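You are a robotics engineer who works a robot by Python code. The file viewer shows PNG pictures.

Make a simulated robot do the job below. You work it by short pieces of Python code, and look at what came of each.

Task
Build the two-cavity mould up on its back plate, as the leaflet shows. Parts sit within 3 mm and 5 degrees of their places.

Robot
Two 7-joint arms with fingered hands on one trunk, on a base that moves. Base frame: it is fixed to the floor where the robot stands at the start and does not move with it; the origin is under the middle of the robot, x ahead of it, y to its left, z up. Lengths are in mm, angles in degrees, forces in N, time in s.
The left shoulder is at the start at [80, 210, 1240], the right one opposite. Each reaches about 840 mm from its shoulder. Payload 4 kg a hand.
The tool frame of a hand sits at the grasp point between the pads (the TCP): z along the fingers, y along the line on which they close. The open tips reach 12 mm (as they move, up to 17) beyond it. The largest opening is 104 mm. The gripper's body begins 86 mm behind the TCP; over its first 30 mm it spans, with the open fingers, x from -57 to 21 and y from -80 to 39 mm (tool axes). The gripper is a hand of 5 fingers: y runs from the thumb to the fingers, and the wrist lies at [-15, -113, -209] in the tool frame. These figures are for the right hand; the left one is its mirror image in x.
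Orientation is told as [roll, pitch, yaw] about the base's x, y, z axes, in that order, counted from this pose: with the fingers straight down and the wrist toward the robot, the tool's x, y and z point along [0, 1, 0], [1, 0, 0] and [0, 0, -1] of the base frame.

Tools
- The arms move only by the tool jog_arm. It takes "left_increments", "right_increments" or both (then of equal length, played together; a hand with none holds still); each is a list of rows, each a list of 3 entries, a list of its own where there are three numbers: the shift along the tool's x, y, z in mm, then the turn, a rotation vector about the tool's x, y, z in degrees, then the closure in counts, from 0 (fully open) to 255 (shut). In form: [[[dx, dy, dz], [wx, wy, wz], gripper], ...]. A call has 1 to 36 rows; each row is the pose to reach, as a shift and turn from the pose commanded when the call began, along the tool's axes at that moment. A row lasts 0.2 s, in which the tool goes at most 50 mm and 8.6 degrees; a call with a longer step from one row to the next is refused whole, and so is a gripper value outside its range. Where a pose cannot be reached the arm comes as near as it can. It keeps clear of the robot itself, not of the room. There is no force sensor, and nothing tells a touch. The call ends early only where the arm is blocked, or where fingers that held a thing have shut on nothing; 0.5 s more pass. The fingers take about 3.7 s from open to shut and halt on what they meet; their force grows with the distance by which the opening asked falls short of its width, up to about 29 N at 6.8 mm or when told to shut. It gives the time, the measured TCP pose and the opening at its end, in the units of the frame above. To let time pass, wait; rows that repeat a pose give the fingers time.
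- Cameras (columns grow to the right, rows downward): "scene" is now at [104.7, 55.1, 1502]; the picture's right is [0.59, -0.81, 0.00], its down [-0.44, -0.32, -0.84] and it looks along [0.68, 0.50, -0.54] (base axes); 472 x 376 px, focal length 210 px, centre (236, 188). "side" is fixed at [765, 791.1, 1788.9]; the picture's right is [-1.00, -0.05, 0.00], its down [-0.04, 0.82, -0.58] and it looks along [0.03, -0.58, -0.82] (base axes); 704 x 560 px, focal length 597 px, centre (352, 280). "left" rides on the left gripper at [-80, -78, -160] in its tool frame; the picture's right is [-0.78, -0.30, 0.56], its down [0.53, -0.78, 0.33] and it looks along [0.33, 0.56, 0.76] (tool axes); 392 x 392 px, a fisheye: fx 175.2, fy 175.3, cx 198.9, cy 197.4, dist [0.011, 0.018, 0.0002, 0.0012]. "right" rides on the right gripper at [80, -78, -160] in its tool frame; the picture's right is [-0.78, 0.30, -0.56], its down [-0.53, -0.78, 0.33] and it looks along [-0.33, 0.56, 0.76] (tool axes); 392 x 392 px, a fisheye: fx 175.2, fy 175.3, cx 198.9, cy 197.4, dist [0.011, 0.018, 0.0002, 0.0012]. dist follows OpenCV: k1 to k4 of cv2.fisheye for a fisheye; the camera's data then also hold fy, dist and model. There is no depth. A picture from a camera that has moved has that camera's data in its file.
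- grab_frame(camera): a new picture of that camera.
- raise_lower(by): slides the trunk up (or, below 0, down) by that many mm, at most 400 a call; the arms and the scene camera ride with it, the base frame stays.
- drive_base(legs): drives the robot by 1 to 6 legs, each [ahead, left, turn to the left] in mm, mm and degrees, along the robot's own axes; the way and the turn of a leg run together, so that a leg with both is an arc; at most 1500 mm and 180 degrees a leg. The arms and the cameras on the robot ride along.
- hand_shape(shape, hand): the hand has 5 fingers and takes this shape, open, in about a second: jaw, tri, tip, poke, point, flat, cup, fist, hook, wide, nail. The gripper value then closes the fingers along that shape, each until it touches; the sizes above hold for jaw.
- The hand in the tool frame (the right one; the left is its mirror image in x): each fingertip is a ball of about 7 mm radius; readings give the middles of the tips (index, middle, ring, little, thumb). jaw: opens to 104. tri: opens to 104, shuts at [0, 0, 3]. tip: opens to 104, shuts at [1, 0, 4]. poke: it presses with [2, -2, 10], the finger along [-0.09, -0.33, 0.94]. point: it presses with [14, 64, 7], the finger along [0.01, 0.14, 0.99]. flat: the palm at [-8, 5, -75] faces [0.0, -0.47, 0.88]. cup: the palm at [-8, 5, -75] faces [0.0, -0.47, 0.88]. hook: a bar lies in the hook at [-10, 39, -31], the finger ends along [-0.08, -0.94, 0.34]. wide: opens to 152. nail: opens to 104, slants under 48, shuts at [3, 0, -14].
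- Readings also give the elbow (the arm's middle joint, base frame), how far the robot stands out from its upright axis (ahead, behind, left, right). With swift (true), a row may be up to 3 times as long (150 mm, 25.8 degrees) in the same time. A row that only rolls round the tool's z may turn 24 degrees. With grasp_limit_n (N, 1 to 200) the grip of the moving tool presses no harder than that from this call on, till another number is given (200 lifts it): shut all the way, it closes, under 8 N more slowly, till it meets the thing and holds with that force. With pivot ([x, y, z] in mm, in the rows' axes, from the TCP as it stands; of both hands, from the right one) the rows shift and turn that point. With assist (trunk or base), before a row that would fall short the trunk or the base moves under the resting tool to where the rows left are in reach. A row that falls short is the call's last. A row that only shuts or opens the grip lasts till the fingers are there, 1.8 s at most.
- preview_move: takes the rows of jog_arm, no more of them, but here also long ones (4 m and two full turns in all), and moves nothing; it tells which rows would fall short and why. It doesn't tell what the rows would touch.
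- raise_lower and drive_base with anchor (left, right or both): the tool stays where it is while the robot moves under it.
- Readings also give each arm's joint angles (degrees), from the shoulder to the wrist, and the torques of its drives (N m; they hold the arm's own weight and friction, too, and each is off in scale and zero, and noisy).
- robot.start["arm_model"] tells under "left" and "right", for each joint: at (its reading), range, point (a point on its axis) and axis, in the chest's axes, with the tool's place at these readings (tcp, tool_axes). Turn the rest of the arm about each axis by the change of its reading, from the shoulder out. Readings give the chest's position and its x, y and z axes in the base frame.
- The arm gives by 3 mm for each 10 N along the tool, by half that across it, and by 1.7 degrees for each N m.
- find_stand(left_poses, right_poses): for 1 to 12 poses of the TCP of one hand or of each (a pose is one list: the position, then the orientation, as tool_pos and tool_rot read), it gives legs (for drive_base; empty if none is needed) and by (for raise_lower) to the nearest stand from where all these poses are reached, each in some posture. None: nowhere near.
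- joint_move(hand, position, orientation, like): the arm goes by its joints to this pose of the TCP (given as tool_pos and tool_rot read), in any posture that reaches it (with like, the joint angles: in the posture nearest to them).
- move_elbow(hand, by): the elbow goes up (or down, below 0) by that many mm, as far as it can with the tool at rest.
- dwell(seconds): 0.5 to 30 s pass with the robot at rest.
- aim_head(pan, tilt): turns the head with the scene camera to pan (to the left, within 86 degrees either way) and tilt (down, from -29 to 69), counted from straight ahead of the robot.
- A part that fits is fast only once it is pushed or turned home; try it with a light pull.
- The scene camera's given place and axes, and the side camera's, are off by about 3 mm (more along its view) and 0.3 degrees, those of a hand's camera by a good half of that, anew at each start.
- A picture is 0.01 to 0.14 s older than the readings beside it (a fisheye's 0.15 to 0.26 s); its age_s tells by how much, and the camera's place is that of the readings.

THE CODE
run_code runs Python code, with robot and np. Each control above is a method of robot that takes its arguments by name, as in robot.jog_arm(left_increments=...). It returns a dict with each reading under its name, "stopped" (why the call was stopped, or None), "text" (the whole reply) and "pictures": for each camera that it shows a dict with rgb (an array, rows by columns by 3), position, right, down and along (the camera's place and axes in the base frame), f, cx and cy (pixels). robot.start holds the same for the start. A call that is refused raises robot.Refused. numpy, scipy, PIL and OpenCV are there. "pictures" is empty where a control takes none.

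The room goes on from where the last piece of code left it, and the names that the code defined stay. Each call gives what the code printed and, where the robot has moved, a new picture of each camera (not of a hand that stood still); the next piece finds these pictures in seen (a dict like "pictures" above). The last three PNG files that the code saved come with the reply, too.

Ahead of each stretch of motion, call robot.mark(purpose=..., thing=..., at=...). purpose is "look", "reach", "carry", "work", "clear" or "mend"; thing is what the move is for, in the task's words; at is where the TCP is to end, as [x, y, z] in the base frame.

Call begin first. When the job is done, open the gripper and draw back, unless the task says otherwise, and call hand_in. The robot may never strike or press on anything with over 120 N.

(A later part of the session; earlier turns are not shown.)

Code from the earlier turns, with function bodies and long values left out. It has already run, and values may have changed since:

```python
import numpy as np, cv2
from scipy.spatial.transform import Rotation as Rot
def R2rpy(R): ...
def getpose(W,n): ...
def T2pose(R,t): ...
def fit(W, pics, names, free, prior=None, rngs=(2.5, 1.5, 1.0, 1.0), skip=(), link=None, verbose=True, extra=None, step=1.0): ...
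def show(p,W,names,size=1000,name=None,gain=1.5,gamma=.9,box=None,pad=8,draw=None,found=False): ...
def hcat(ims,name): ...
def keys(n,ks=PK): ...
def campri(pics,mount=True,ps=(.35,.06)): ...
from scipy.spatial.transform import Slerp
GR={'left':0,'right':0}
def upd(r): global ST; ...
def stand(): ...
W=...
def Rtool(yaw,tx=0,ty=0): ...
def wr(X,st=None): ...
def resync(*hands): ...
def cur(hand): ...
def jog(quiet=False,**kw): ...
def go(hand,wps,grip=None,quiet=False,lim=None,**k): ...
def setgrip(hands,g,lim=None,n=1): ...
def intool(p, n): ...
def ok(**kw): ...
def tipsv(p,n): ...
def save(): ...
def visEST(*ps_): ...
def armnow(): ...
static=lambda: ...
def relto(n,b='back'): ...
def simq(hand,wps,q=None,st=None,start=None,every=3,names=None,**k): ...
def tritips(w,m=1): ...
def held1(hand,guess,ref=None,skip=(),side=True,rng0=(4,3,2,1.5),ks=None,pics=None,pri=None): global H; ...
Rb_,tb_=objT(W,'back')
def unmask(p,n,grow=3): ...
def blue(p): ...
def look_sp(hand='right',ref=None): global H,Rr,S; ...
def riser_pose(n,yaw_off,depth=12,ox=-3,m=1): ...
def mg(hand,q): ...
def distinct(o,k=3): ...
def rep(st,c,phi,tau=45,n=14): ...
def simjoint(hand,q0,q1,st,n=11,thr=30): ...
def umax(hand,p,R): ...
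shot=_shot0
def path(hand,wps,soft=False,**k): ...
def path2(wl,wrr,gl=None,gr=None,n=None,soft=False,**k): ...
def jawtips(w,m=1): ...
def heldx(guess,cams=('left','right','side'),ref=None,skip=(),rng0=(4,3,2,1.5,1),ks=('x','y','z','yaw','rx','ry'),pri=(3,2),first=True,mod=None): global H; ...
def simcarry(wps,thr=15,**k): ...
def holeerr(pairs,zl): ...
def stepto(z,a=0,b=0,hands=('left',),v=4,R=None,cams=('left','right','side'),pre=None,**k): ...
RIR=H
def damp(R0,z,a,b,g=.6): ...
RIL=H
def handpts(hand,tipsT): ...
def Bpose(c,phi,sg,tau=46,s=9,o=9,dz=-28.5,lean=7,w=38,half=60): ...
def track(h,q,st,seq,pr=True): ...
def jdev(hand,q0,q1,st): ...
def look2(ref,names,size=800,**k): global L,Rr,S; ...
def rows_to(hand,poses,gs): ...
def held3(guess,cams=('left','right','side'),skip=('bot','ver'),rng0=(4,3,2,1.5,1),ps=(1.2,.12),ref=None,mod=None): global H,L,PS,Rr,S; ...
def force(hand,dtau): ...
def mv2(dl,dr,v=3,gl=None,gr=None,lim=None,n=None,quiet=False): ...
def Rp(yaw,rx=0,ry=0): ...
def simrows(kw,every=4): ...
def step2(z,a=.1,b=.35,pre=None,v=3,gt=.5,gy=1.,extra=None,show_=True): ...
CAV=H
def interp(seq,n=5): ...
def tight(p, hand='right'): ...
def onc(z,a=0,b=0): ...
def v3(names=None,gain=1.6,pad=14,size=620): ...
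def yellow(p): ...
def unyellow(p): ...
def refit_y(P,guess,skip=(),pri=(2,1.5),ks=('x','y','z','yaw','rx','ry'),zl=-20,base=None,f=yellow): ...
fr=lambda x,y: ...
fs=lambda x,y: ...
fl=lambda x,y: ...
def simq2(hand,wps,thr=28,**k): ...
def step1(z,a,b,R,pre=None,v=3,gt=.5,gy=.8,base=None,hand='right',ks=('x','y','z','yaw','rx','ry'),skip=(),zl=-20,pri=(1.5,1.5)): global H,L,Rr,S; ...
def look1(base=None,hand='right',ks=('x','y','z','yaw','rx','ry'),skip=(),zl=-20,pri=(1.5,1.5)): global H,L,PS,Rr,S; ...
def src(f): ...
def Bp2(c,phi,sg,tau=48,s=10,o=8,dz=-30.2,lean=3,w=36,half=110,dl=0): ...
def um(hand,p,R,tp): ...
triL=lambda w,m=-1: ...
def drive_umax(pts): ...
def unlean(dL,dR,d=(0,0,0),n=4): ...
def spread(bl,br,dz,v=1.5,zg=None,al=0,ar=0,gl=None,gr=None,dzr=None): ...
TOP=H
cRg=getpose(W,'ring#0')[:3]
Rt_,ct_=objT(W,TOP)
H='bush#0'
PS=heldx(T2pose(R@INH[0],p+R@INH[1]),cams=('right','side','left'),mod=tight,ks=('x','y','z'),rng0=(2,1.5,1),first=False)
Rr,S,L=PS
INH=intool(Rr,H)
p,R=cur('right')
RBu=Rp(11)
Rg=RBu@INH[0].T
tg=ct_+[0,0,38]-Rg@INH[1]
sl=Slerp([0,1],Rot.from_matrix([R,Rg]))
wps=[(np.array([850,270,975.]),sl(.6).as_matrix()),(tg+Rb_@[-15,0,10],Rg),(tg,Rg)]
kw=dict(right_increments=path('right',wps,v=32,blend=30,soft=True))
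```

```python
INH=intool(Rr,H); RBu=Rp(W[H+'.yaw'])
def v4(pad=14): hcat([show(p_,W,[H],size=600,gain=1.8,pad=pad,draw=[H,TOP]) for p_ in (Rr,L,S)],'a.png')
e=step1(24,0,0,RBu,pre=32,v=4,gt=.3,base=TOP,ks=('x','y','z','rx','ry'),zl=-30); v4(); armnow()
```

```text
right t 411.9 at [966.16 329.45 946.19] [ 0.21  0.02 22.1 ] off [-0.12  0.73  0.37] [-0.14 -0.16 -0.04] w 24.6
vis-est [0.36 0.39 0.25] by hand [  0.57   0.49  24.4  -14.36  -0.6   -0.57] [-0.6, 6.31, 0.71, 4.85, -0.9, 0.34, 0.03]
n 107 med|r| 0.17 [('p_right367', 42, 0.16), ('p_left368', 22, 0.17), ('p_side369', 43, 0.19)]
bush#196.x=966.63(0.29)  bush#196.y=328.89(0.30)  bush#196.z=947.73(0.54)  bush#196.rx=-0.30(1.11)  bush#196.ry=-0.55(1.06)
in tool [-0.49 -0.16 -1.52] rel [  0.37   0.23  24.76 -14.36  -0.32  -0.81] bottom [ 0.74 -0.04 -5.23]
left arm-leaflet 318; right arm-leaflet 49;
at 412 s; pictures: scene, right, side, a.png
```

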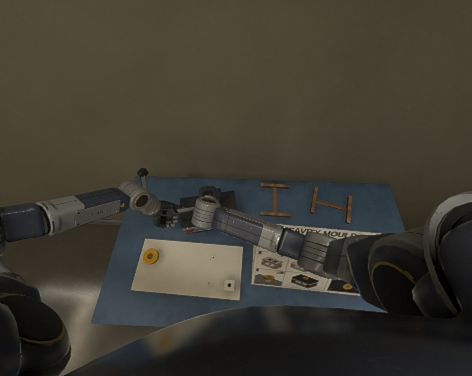

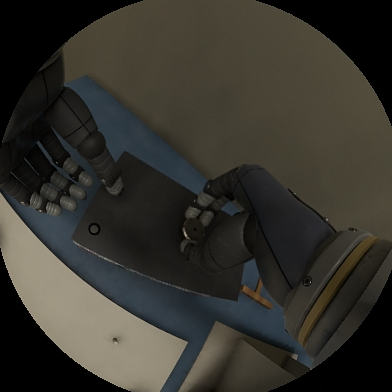

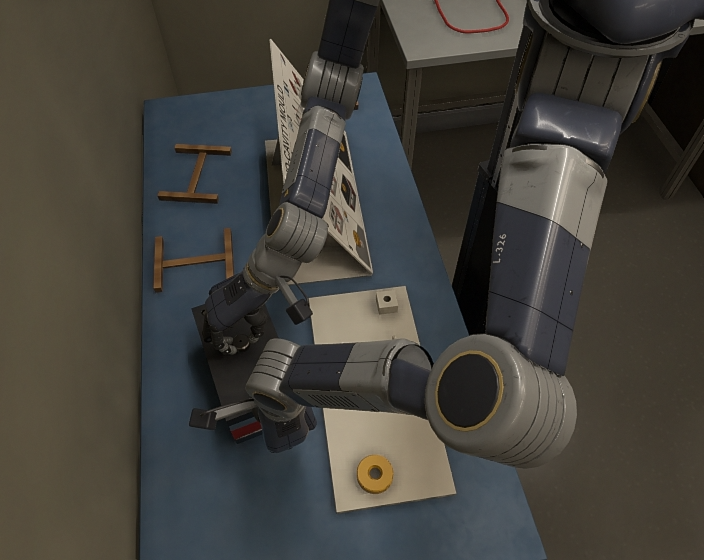

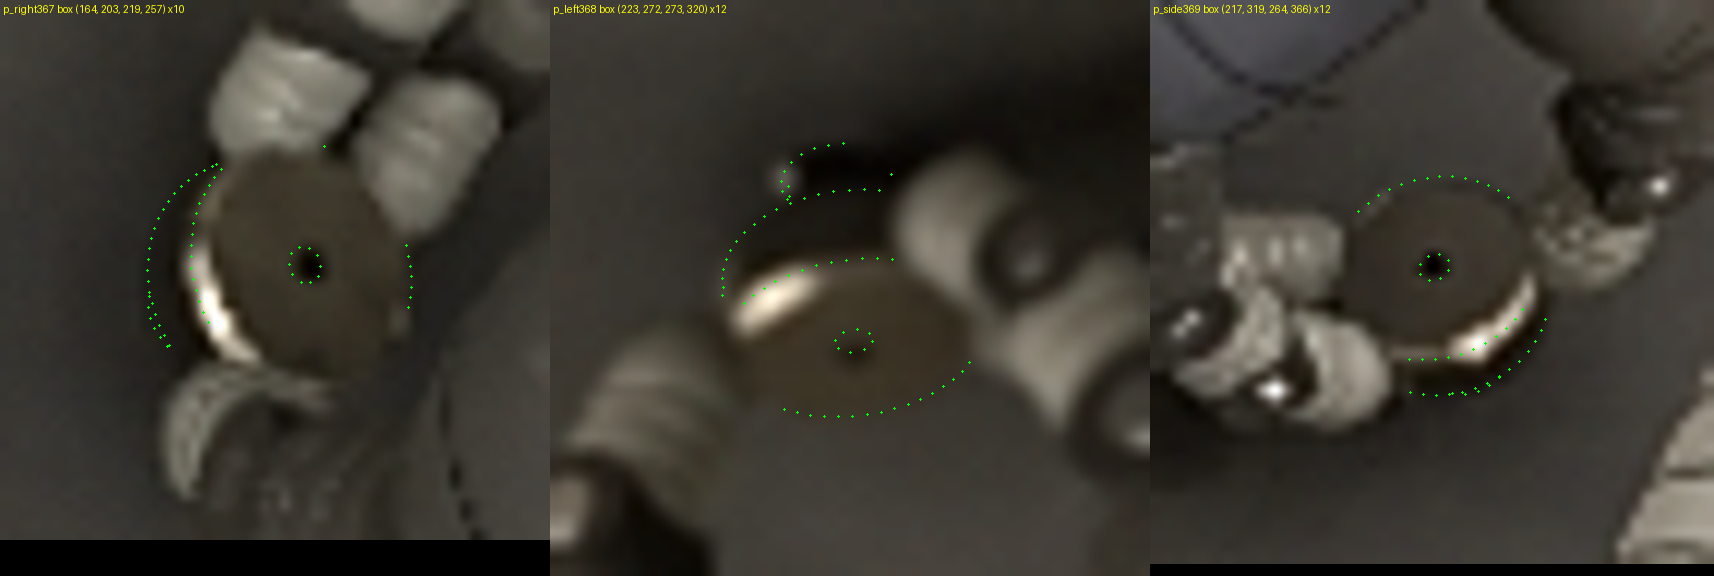

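```python
e=step1(10.2,0,0,RBu,v=4,gt=0,base=TOP,ks=('x','y','z'),zl=-30); v4(); armnow()
```

```text
right t 413.2 at [965.39 329.04 933.65] [ 0.31 -0.1  22.07] off [-0.9   0.01  2.  ] [ 0.05 -0.17 -0.15] w 25.9
vis-est [ 0.33 -0.27  0.69] by hand [  0.05   0.03  11.32 -14.38  -0.46  -0.57] [-0.78, 5.22, 0.48, 3.12, -0.24, 0.15, -0.01]
n 129 med|r| 0.19 [('p_right370', 50, 0.16), ('p_left371', 32, 0.17), ('p_side372', 47, 0.2)]
bush#197.x=965.96(0.33)  bush#197.y=328.21(0.32)  bush#197.z=934.28(0.58)
in tool [-0.4  -0.48 -1.15] rel [ -0.47  -0.13  11.31 -14.38  -0.46  -0.57] bottom [ -0.24  -0.43 -18.68]
left arm-leaflet 318; right arm-leaflet 43;
at 413 s; pictures: scene, right, side, a.png
```

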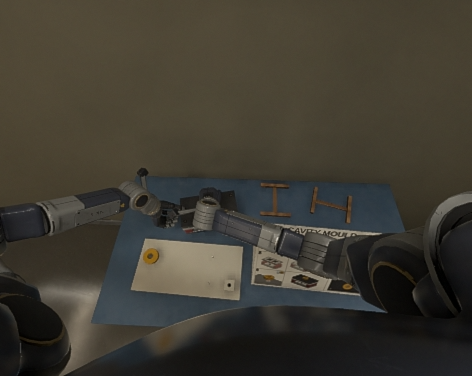

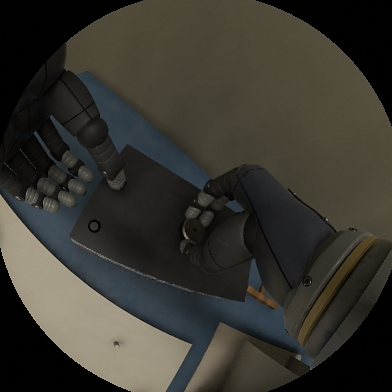

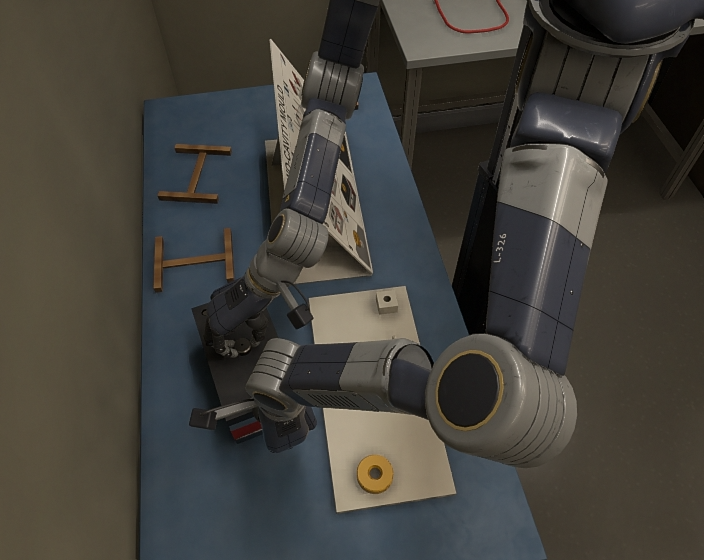

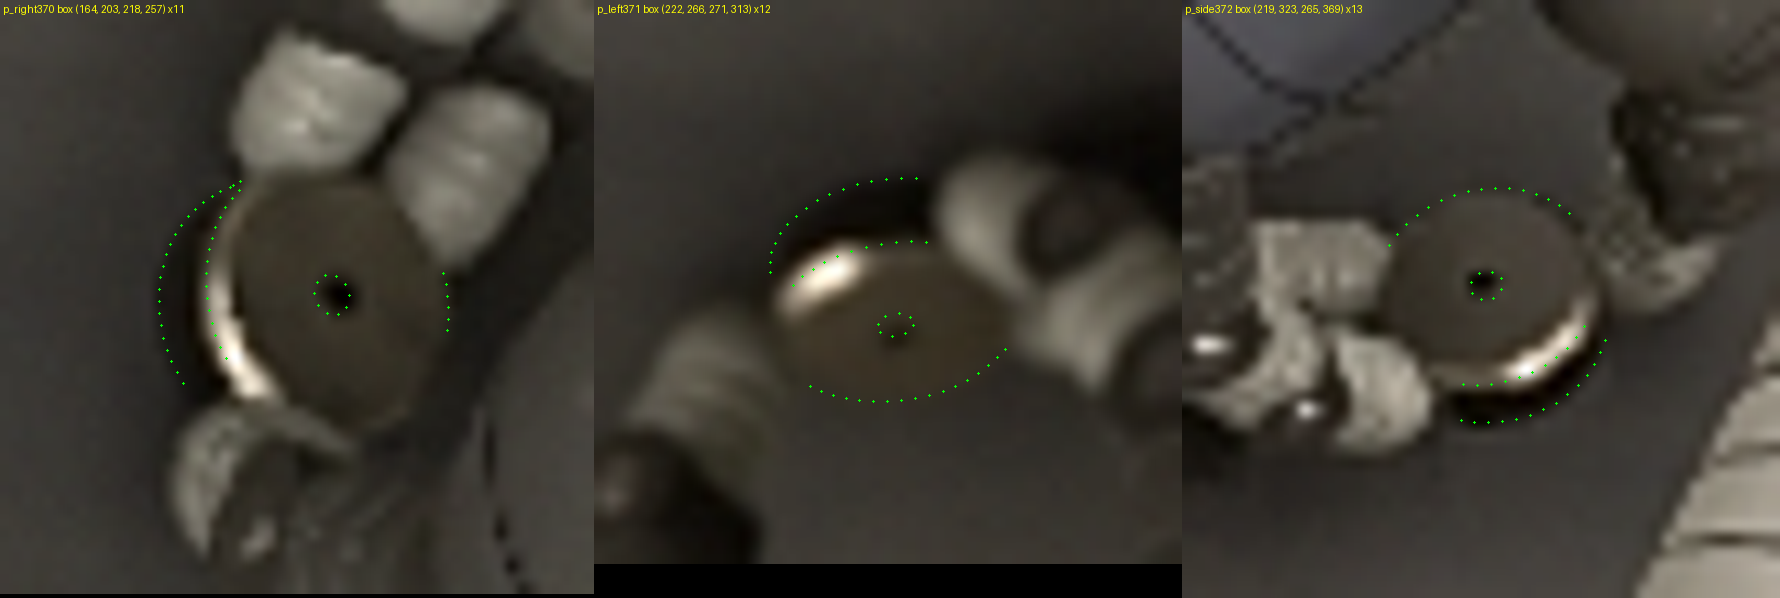

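```python
pObs=wr([205,25,990.]); robot.mark(purpose='clear',thing='sprue bush',at=pObs.round(1).tolist())
setgrip('right',150)
PS=heldx(T2pose(RBu,ct_+[0,0,10.5]),cams=('right','left','side'),mod=tight,ks=('x','y','z'),rng0=(2,1.5,1),first=False); Rr,L,S=PS; print(relto(H,TOP)); v4()
resync(); st=stand(); pl,Rl=cur('left'); pr_,Rr_=cur('right')
for yw in (95,110):
    RG=Rtool(st[2]+yw); sl=Slerp([0,1],Rot.from_matrix([Rl,RG]))
    wl=[(pl+Rb_@[-10,28,20],sl(.12).as_matrix()),(cRg+[0,0,65],RG)]; wrr=[(pr_+[0,0,35],Rr_),(pObs,Rr_)]
    kw=path2(wl,wrr,gl=60,v=32,soft=True); print(yw,robot.preview_move(**kw)['text'][:300]); simq2('left',wl,thr=20,v=32)
simq2('right',wrr,thr=40,v=32)
```

```text
right t 414.7 at [965.89 329.47 933.48] [ 0.26  0.08 22.09] off [-0.36  0.7   0.34] [-0.08  0.05 -0.07] w 47.4
   q [-5.3, 16.8, -55.5, 70.9, -21.4, -65.3, 72.1] tau [-0.5, 4.76, 0.54, 3.07, -0.46, 0.0, 0.02] el [838.0, -26.8, 1171.6] 
   tips [[8.8, 32.1, 3.5], [-9.0, 28.2, 2.7], [-24.8, -7.1, -56.0], [-36.6, -7.9, -62.2], [0.2, -32.6, 2.8]]
n 265 med|r| 0.13 [('p_right373', 117, 0.13), ('p_left374', 68, 0.13), ('p_side375', 80, 0.11)]
bush#198.x=966.60(0.18)  bush#198.y=328.40(0.17)  bush#198.z=932.92(0.34)
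bush#198 [966.6  328.4  932.92  11.24   0.     0.  ] in tool [-1.01 -0.75 -0.17] rel [  0.29   0.27  94.63 -14.36   0.     0.  ]
[  0.19  -0.23   9.95 -14.24  -0.02  -0.26]
95 every row is in reach
left fingertips at the last pose, as now bent (base frame): [[736.0, 522.0, 906.0], [721.0, 514.0, 906.0], [706.0, 506.0, 910.0], [693.0, 500.0, 922.0], [757.0, 475.0, 908.0]]
right fingertips at the last pose, as now bent (base frame): [[795.0, 229.0, 984.0], [797.0, 212.0, 98
0 [909. 440. 935.] [  45.   66. -130.   78. -106.   42.  -41.] 322 []
1 [886. 455. 944.] [  46.   70. -132.   83. -112.   46.  -33.] 321 []
2 [860. 463. 938.] [  45.   70. -135.   86. -118.   51.  -25.] 307 []
3 [834. 470. 932.] [  43.   70. -138.   88. -123.   57.  -17.] 292 []
4 [808. 478. 926.] [  41.   69. -140.   89. -126.   62.  -11.] 276 []
5 [782. 486. 920.] [  39.   67. -143.   89. -128.   68.   -6.] 262 []
6 [756. 493. 914.] [  37.   65. -146.   87. -129.   74.   -2.] 249 []
7 [743. 497. 911.] [  36.   63. -147.   87. -130.   76.    0.] 244 []
110 every row is in reach
left fingertips at the last pose, as now bent (base frame): [[730.0, 519.0, 906.0], [717.0, 508.0, 906.0], [705.0, 496.0, 910.0], [694.0, 487.0, 922.0], [762.0, 479.0, 908.0]]
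right fingertips at the last pose, as now bent (base frame): [[795.0, 229.0, 984.0], [797.0, 212.0, 98
0 [908. 440. 936.] [  45.   66. -130.   78. -106.   42.  -41.] 323 []
1 [884. 455. 944.] [  45.   70. -132.   83. -111.   47.  -31.] 321 []
2 [858. 463. 938.] [  44.   70. -134.   85. -116.   53.  -22.] 307 []
3 [833. 471. 932.] [  43.   70. -136.   86. -118.   58.  -14.] 293 []
4 [807. 478. 926.] [  41.   69. -139.   86. -120.   64.   -8.] 278 []
5 [781. 486. 920.] [  39.   67. -140.   85. -120.   69.   -3.] 265 []
6 [755. 493. 914.] [  36.   65. -142.   83. -120.   74.    2.] 254 []
7 [743. 497. 911.] [  36.   63. -143.   82. -119.   77.    4.] 249 []
0 [966. 329. 948.] [ -5.  18. -55.  73. -20. -67.  70.] 47 ['cav#168[0]-thumb 37.2', 'top#192[0]-thumb 14.5', 'ins#183[0]-middle 30.0', 'ins#176[0]-thumb 29.4']
1 [953. 322. 969.] [ -4.  15. -56.  79. -21. -71.  68.] 61 ['top#192[0]-thumb 35.7']
2 [928. 307. 973.] [ -3.  10. -56.  84. -26. -73.  68.] 76 ['top#192[0]-index 39.7']
3 [904. 292. 975.] [ -2.   4. -57.  88. -30. -74.  67.] 94 []
4 [879. 278. 978.] [ -2.  -2. -56.  92. -35. -74.  67.] 115 []
5 [855. 263. 981.] [ -3.  -8. -55.  95. -40. -74.  67.] 137 []
6 [830. 248. 983.] [ -5. -13. -55.  97. -44. -74.  68.] 158 []
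7 [806. 234. 986.] [ -8. -18. -54.  99. -48. -74.  70.] 180 []
8 [781. 219. 989.] [-10. -22. -54. 101. -52. -74.  72.] 201 []
9 [769. 212. 990.] [-11. -24. -54. 102. -54. -75.  74.] 212 []
at 415 s; pictures: scene, right, side, a.png
```

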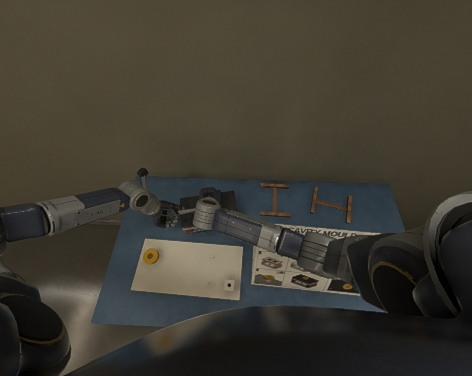

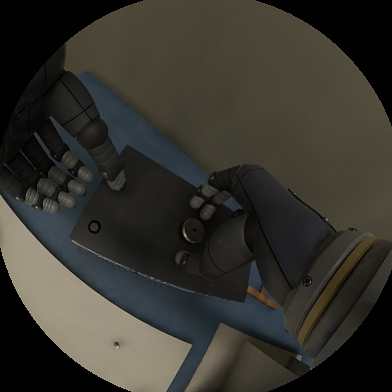

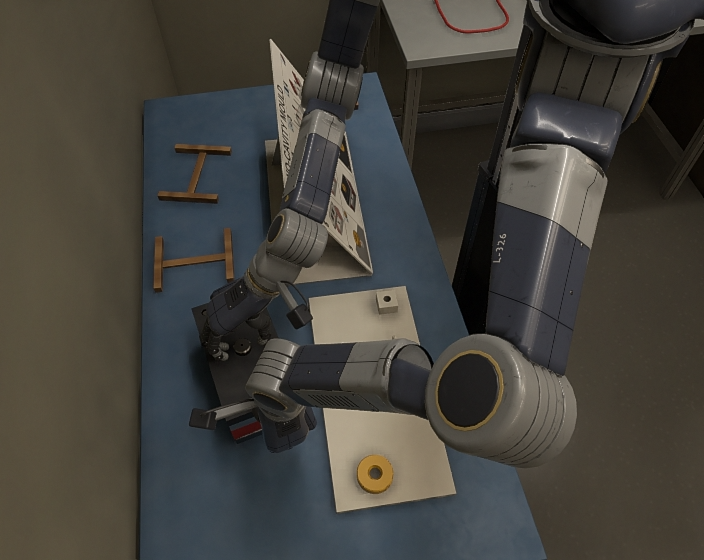

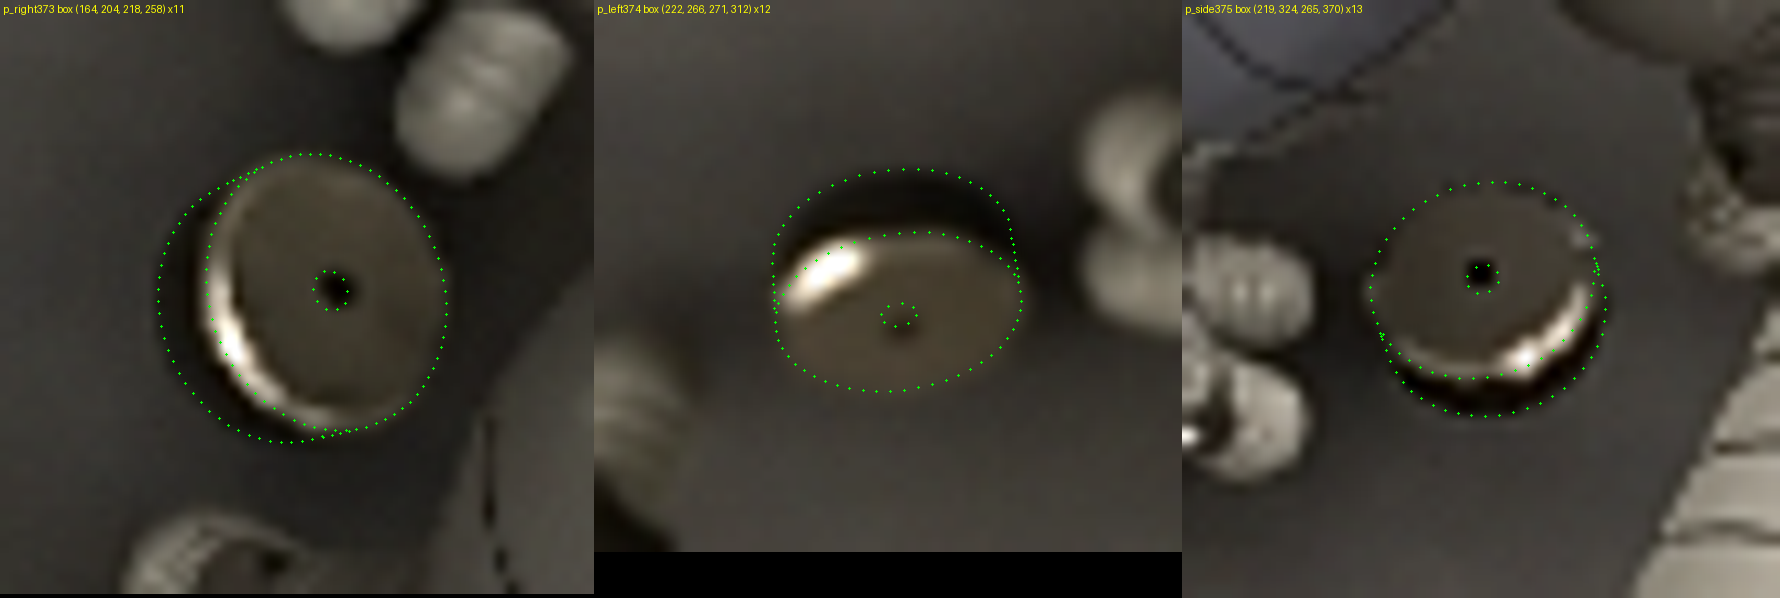

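```python
BUSH=H; H=None; save()
robot.mark(purpose='reach',thing='locating ring',at=(cRg+[0,0,-3]).round(1).tolist())
jog(**kw)
upd(robot.hand_shape(shape='tri',hand='left')); GR['left']=0; resync()
REF=['back','mat','table',RIR,RIL,CAV,TOP,'stand']
L,Rr,S=shot('left','right','side'); pp=campri([L,Rr],mount=False,ps=(1.5,.1))
for k in pp: W[k]=0
fit(W,[L,Rr],REF,list(pp),pp,rngs=(3,2,1.5,1))
fit(W,[L,Rr,S],['ring#0'],keys('ring#0',['x','y','z']),{'ring#0.z':(846,1)},rngs=(2,1.5,1,1))
print('vis-est',intool(L,None)[0]-cur('left')[0])
hcat([show(p_,W,['ring#0'],size=600,gain=1.5,pad=14) for p_ in (L,Rr,S)],'a.png')
```

```text
STOPPED stopped in row 2 (right hand): the held thing left the tool; the commanded pose is now the measured one
left t 415.5 at [895.89 450.06 942.34] [ -2.16  40.79 118.7 ] off [153.39 -46.78  31.41] [-31.31 -26.41 -15.6 ] w 77.5
   q [45.9, 69.2, -131.5, 82.2, -110.0, 44.6, -34.3] tau [-0.27, 9.96, 3.09, 2.87, 0.1, 0.18, -0.03] el [650.3, 602.6, 1367.1] 
   tips [[-6.2, 47.4, 3.8], [11.1, 45.6, 4.0], [27.4, 46.8, 0.9], [43.2, 46.0, -13.6], [0.3, -48.0, 3.1]]
right t 415.5 at [952.6  322.53 963.07] [ 0.28  0.02 22.16] off [183.92 110.9  -26.93] [ 0.04 -0.05  0.06] w 40.7
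   q [-4.0, 14.2, -55.4, 78.9, -22.4, -70.8, 68.7] tau [-0.67, 6.6, 0.87, 4.36, -0.75, 0.19, -0.02] el [823.4, -37.1, 1166.8] 
   tips [[8.6, 27.7, 4.5], [-9.4, 28.4, 4.2], [-24.8, -7.1, -56.0], [-36.4, -8.4, -63.4], [-0.1, -28.9, 3.2]]
n 2796 med|r| 0.12 [('p_left376', 1506, 0.09), ('p_right377', 1290, 0.17)]

n 222 med|r| 0.26 [('p_left376', 0, None), ('p_right377', 4, 0.38), ('p_side378', 218, 0.25)]
ring#0.x=742.31(0.13)  ring#0.y=496.89(0.31)  ring#0.z=846.01(0.93)
vis-est [ 0.58 -1.57 -0.05]
Traceback (most recent call last):
  File "code223", line 11, in <module>
    hcat([show(p_,W,['ring#0'],size=600,gain=1.5,pad=14) for p_ in (L,Rr,S)],'a.png')
          ~~~~^^^^^^^^^^^^^^^^^^^^^^^^^^^^^^^^^^^^^^^^^^
ValueError: need at least one array to concatenate
at 416 s; pictures: scene, right, left, side
```

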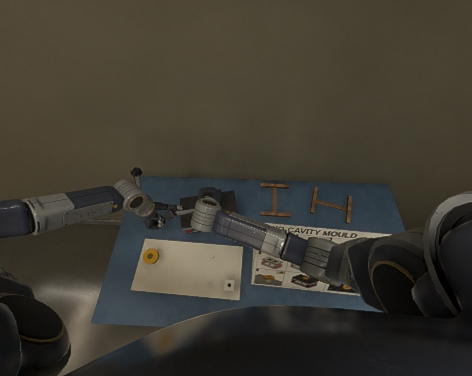

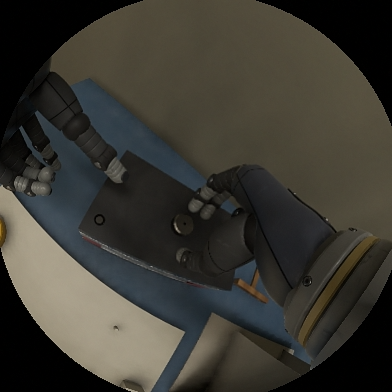

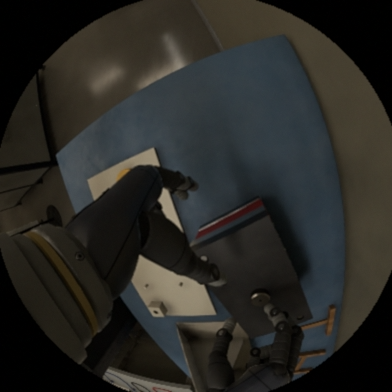

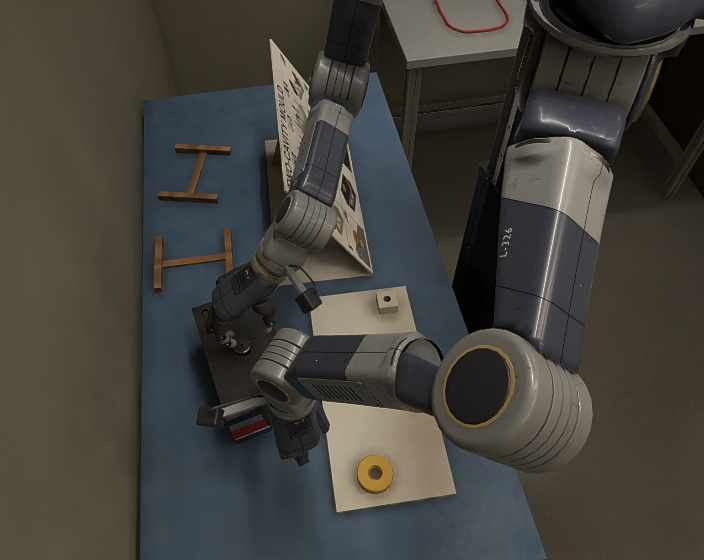

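```python
resync(); cRg=getpose(W,'ring#0')[:3]
wl=[(cRg+[30,-8,60],Slerp([0,1],Rot.from_matrix([cur('left')[1],RG]))(.85).as_matrix()),(cRg+[0,0,22],RG)]; wrr=[(pObs,cur('right')[1])]
kw=path2(wl,wrr,gl=75,v=30,soft=True); print(ok(**kw)); simq2('left',wl,thr=20,v=30)
jog(**kw)
L,Rr,S=shot('left','right','side'); pp=campri([L,Rr],mount=False,ps=(1.5,.1))
for k in pp: W[k]=0
fit(W,[L,Rr],REF,list(pp),pp,rngs=(3,2,1.5,1))
fit(W,[L,Rr,S],['ring#0'],keys('ring#0',['x','y','z']),{'ring#0.z':(846,1)},rngs=(2,1.5,1,1))
print('vis-est',intool(L,None)[0]-cur('left')[0],intool(L,'ring#0')[1])
def sh(ps,names,size=600,gain=1.5,pad=14,draw=None,fn='a.png'):
    ims=[]
    for p_ in ps:
        try: ims.append(show(p_,W,names,size=size,gain=gain,pad=pad,draw=draw))
        except ValueError: print('hidden in',p_['cam'])
    hcat(ims,fn)
sh((L,Rr,S),['ring#0'])
```

```text
True
0 [885. 454. 939.] [  45.   69. -132.   82. -112.   47.  -31.] 317 []
1 [862. 461. 932.] [  43.   69. -134.   84. -116.   52.  -22.] 303 []
2 [838. 468. 925.] [  42.   69. -136.   85. -118.   57.  -15.] 289 []
3 [815. 476. 918.] [  40.   68. -138.   84. -120.   62.   -9.] 276 []
4 [792. 483. 912.] [  37.   66. -140.   83. -120.   67.   -4.] 263 []
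5 [769. 490. 900.] [  35.   63. -142.   80. -120.   71.   -0.] 252 []
6 [751. 495. 879.] [  34.   59. -143.   75. -120.   72.    1.] 248 []
7 [742. 497. 868.] [  33.   57. -144.   72. -120.   73.    2.] 246 []
left t 418.7 at [742.55 496.66 868.05] [ -0.23   0.31 135.99] off [ 0.24 -0.23  0.04] [-0.05 -0.38  0.19] w 73.5
   q [38.6, 54.2, -140.1, 73.5, -127.1, 77.0, -0.3] tau [0.9, 9.21, 1.4, 3.28, -0.08, 0.93, 0.01] el [672.6, 558.1, 1297.6] 
   tips [[-8.8, 42.7, 3.8], [9.4, 44.1, 4.9], [24.9, -6.9, -55.0], [36.3, -8.1, -61.0], [0.3, -45.5, 4.5]]
right t 418.7 at [768.85 211.22 988.81] [ 0.23 -0.03 22.05] off [ 0.16 -0.41 -1.19] [ 0.12 -0.1  -0.06] w 41.3
   q [-10.0, -25.4, -55.2, 101.8, -56.0, -73.9, 73.8] tau [-0.14, -1.44, -1.48, 4.22, -0.79, 0.18, -0.01] el [660.0, -148.0, 1194.3] 
   tips [[8.6, 27.7, 4.5], [-9.4, 28.4, 4.2], [-25.2, -7.3, -54.9], [-36.0, -8.3, -62.4], [-0.1, -28.9, 3.2]]
n 1557 med|r| 0.14 [('p_left379', 430, 0.13), ('p_right380', 1127, 0.14)]

n 336 med|r| 0.22 [('p_left379', 161, 0.2), ('p_right380', 107, 0.28), ('p_side381', 68, 0.19)]
ring#0.x=742.21(0.12)  ring#0.y=497.30(0.10)  ring#0.z=845.21(0.21)
vis-est [ 1.39 -0.67  0.14] [ 0.25  2.08 22.95]
at 419 s; pictures: scene, right, left, side, a.png
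```

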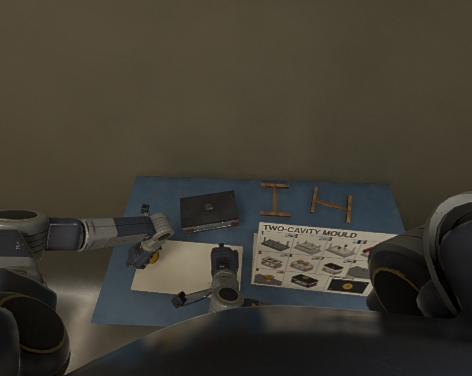

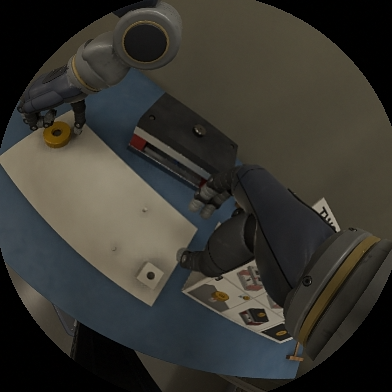

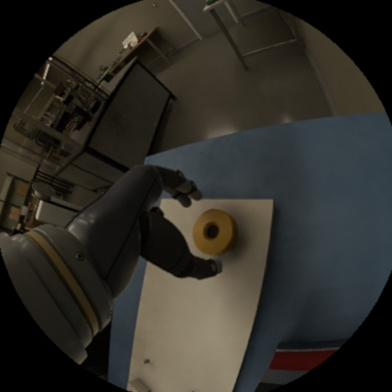

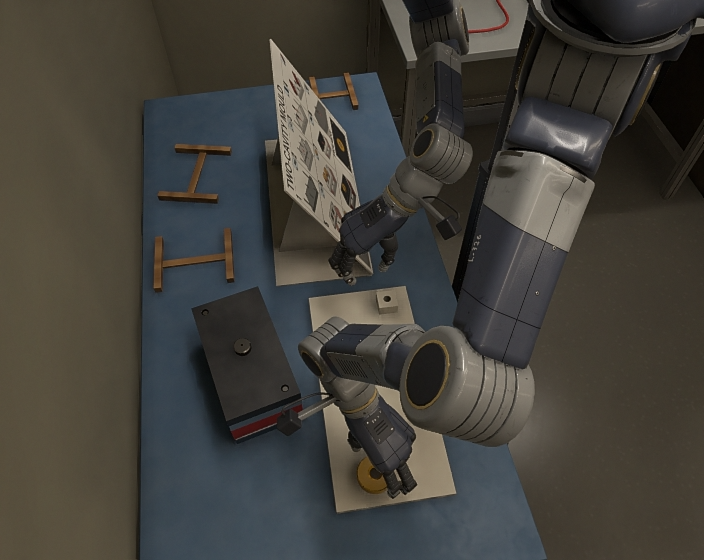

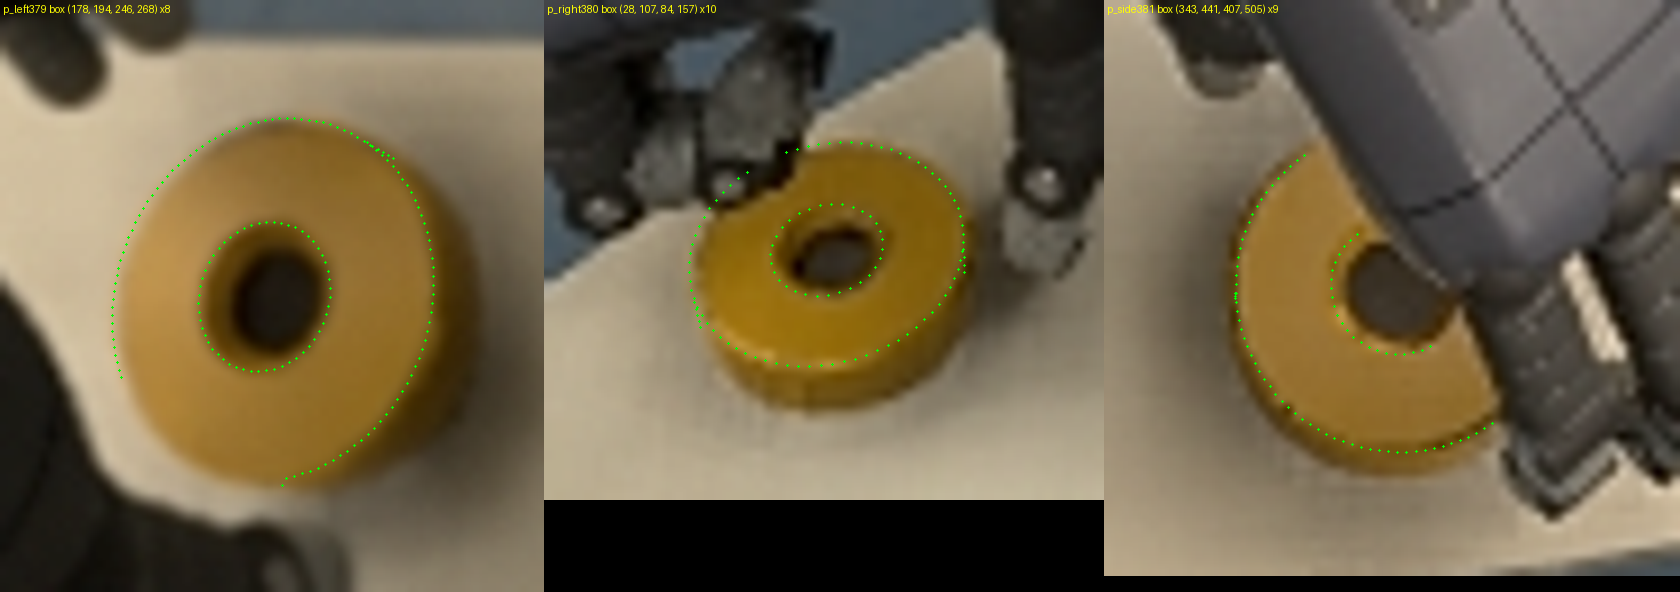

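```python
visEST(L); W['ring#0.z']=845.8; cRg=getpose(W,'ring#0')[:3]
rows=path('left',[(np.r_[cRg[:2],843.],RG)],v=9,grip=80,soft=True); rows.append([rows[-1][0],rows[-1][1],255])
jog(left_increments=rows,grasp_limit_n=10)
H='ring#0'; PS=heldx(getpose(W,H),cams=('left','right','side'),mod=lambda p:tight(p,'left'),rng0=(2,1.5,1),first=False,pri=(1.5,1)); L,Rr,S=PS
print(tipsv(L,H).round(1).tolist()); sh(PS,[H])
```

```text
left t 421.7 at [740.62 497.39 842.52] [ -0.22  -0.18 135.98] off [-1.59  0.09 -0.48] [ 0.29 -0.03  0.18] w 49.9
   q [39.5, 48.5, -137.6, 66.8, -131.5, 76.7, -3.4] tau [0.5, 8.45, 1.2, 3.45, -0.09, 1.04, 0.05] el [661.5, 542.9, 1274.6] 
   tips [[-8.9, 31.6, 4.5], [7.6, 31.9, 3.8], [23.9, -7.4, -61.9], [36.0, -8.4, -65.7], [-0.2, -32.9, 3.1]]
n 298 med|r| 0.21 [('p_left382', 153, 0.2), ('p_right383', 55, 0.27), ('p_side384', 90, 0.19)]
ring#199.x=741.73(0.15)  ring#199.y=499.07(0.12)  ring#199.z=845.76(0.24)  ring#199.yaw=0.00(1.00)  ring#199.rx=0.07(0.64)  ring#199.ry=-1.04(0.45)
ring#199 [741.73 499.07 845.76   0.     0.07  -1.04] in tool [-1.05  1.02 -4.21] rel [-128.74  251.36    7.47  -25.61    0.07   -1.04]
[[-16.7, 26.9, -8.4], [-28.4, 15.3, -7.5], [-10.2, -23.9, 57.9], [-17.9, -33.2, 61.8], [23.7, -24.2, -7.8]]
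at 422 s; pictures: scene, left, side, a.png
```

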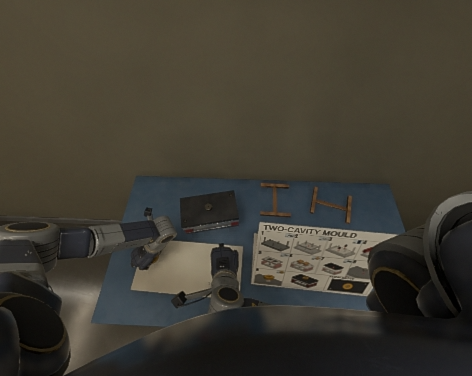

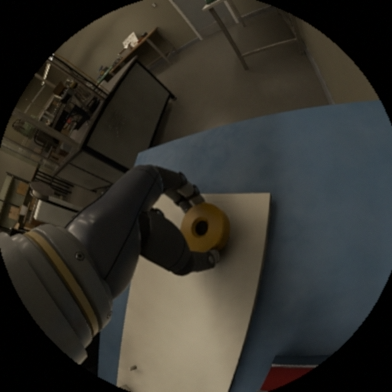

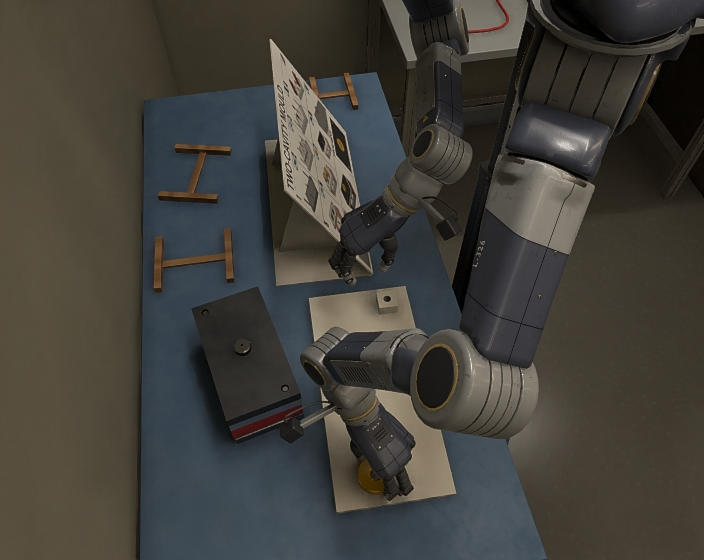

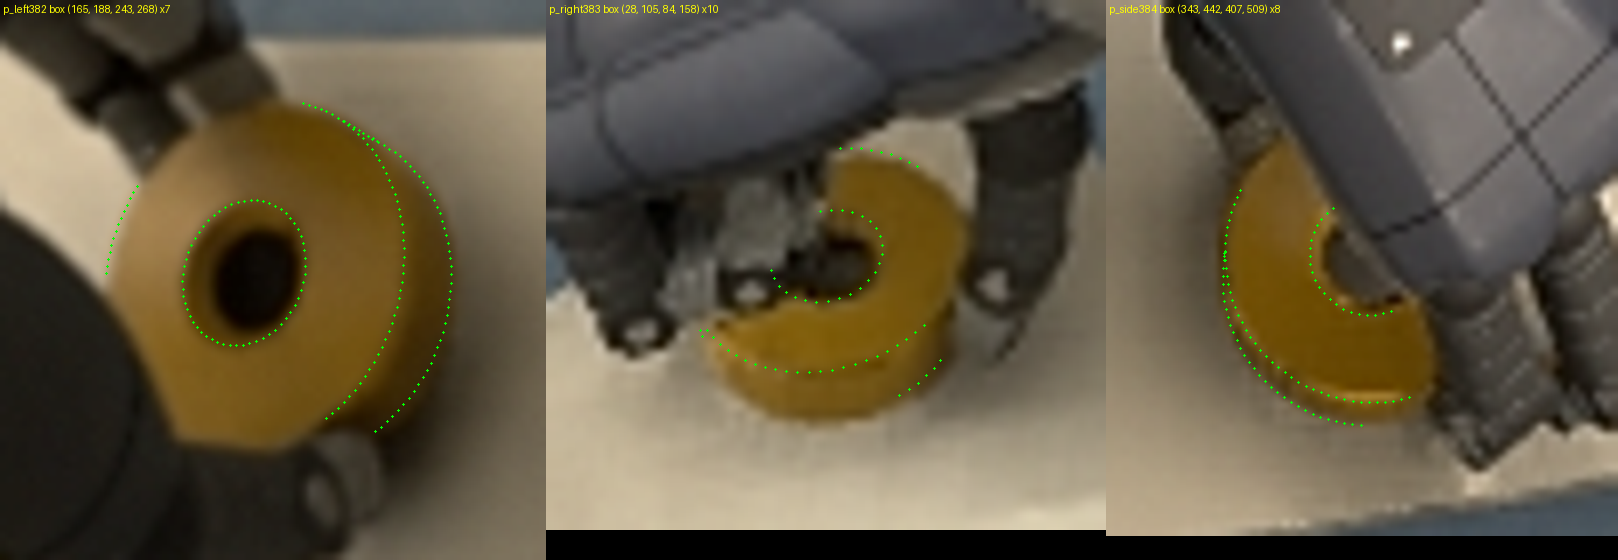

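```python
W[H+'.rx']=0; W[H+'.ry']=0; INH=intool(L,H); p,R=cur('left')
RRg=Rp(-45); Rg=RRg@INH[0].T; cBu=getpose(W,BUSH)[:3]; tg=np.r_[cBu[:2],ct_[2]+32]-Rg@INH[1]; print(tg,R2rpy(Rg))
sl=Slerp([0,1],Rot.from_matrix([R,Rg]))
wps=[(p+[0,0,25],R),(np.array([865,410,965.]),sl(.55).as_matrix()),(tg+[-14,10,12],Rg),(tg,Rg)]
simq2('left',wps,thr=30,v=26,blend=30)
kw=dict(left_increments=path('left',wps,v=26,blend=30,soft=True)); print(robot.preview_move(**kw)['text'][:200])
```

```text
[965.57 327.38 950.75] [-0.09 -0.1  90.97]
0 [743. 497. 854.] [  40.   50. -137.   69. -131.   78.   -4.] 245 ['mat[0]-index 13.5']
1 [754. 489. 875.] [  39.   52. -136.   73. -131.   81.   -3.] 234 []
2 [771. 477. 890.] [  36.   53. -134.   76. -130.   83.   -4.] 216 []
3 [789. 464. 904.] [  32.   55. -132.   77. -130.   86.   -5.] 199 []
4 [806. 452. 918.] [  29.   56. -130.   79. -130.   88.   -6.] 183 []
5 [823. 440. 932.] [  26.   57. -128.   80. -129.   90.   -7.] 169 ['top#192[0]-thumb 19.6']
6 [841. 427. 946.] [  22.   59. -125.   81. -128.   92.   -9.] 158 ['top#192[0]-thumb 14.4']
7 [859. 414. 959.] [  19.   60. -123.   81. -128.   93.  -11.] 147 ['top#192[0]-thumb 24.6']
8 [878. 399. 964.] [  14.   61. -121.   79. -128.   93.  -13.] 134 []
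9 [898. 382. 964.] [  10.   61. -120.   77. -128.   93.  -16.] 119 []
10 [918. 366. 964.] [   5.   61. -119.   74. -128.   92.  -20.] 105 ['top#192[0]-index 29.8']
11 [937. 350. 963.] [   1.   62. -118.   70. -128.   90.  -23.] 93 ['top#192[0]-index 28.9', 'bush#198[0]-thumb 23.1']
12 [957. 334. 957.] [  -4.   61. -116.   65. -128.   89.  -27.] 81 ['top#192[0]-index 23.0', 'bush#198[0]-thumb 17.8']
13 [966. 327. 951.] [  -7.   61. -115.   61. -128.   88.  -28.] 76 ['top#192[0]-index 17.1', 'bush#198[0]-index 15.9', 'bush#198[2]-index 28.4']
every row is in reach
left fingertips at the last pose, as now bent (base frame): [[973.0, 359.0, 948.0], [956.0, 359.0, 948.0], [941.0, 320.0, 1013.0], [929.0, 318.0, 1018.0], [965.0, 294.0, 949.0]]
at 422 s; pictures: scene, side
```

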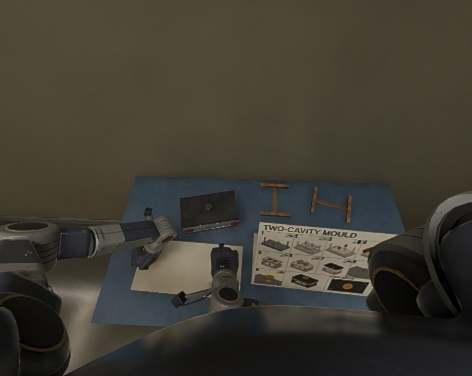

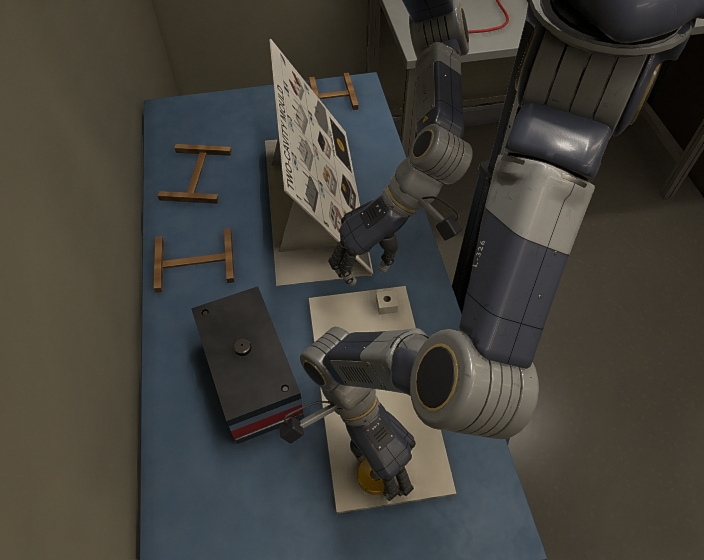

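```python
wps[1]=(np.array([832,434,965.]),sl(.45).as_matrix())
robot.mark(purpose='carry',thing='locating ring',at=(tg+[0,0,-16]).round(1).tolist())
go('left',wps,v=26,blend=30,soft=True); resync('left'); armnow()
e=look1(base=TOP,hand='left',ks=('x','y','z','rx','ry'),zl=-16,pri=(1.5,1))
sh((L,Rr,S),[H],gain=1.8,draw=[H,BUSH,TOP]); sh((L,Rr,S),[H],gain=2.2,draw=['mat'],fn='b.png')
```

```text
left t 425.7 at [965.12 326.08 950.79] [-0.06 -0.11 91.16] off [-0.46 -1.3   0.04] [0.01 0.03 0.18] w 49.8
   q [-6.2, 60.5, -115.2, 62.7, -128.4, 88.6, -27.3] tau [0.67, 12.31, 2.48, 2.3, -0.43, 0.94, -0.02] el [821.4, 431.1, 1321.2] 
   tips [[-8.9, 31.6, 4.5], [7.6, 31.9, 3.8], [24.9, -5.4, -64.8], [36.7, -4.7, -70.3], [-0.2, -32.9, 3.1]]
left arm-leaflet 74; right arm-leaflet 215; 
vis-est [-0.04 -0.39  0.34] by hand [ -1.08  -1.5   32.39 -70.32   0.24  -0.05] [0.67, 12.31, 2.48, 2.3, -0.43, 0.94, -0.02]
n 259 med|r| 0.16 [('p_left386', 155, 0.2), ('p_right385', 85, 0.12), ('p_side387', 19, 0.07)]
ring#200.x=965.99(0.13)  ring#200.y=326.19(0.16)  ring#200.z=955.70(0.20)  ring#200.rx=-0.68(0.65)  ring#200.ry=-1.02(0.51)
in tool [-0.93  0.5  -4.56] rel [ -1.4   -1.93  32.73 -70.32  -0.48  -1.18] bottom [-1.42 -2.29 16.73]
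at 426 s; pictures: scene, left, side, a.png, b.png
```

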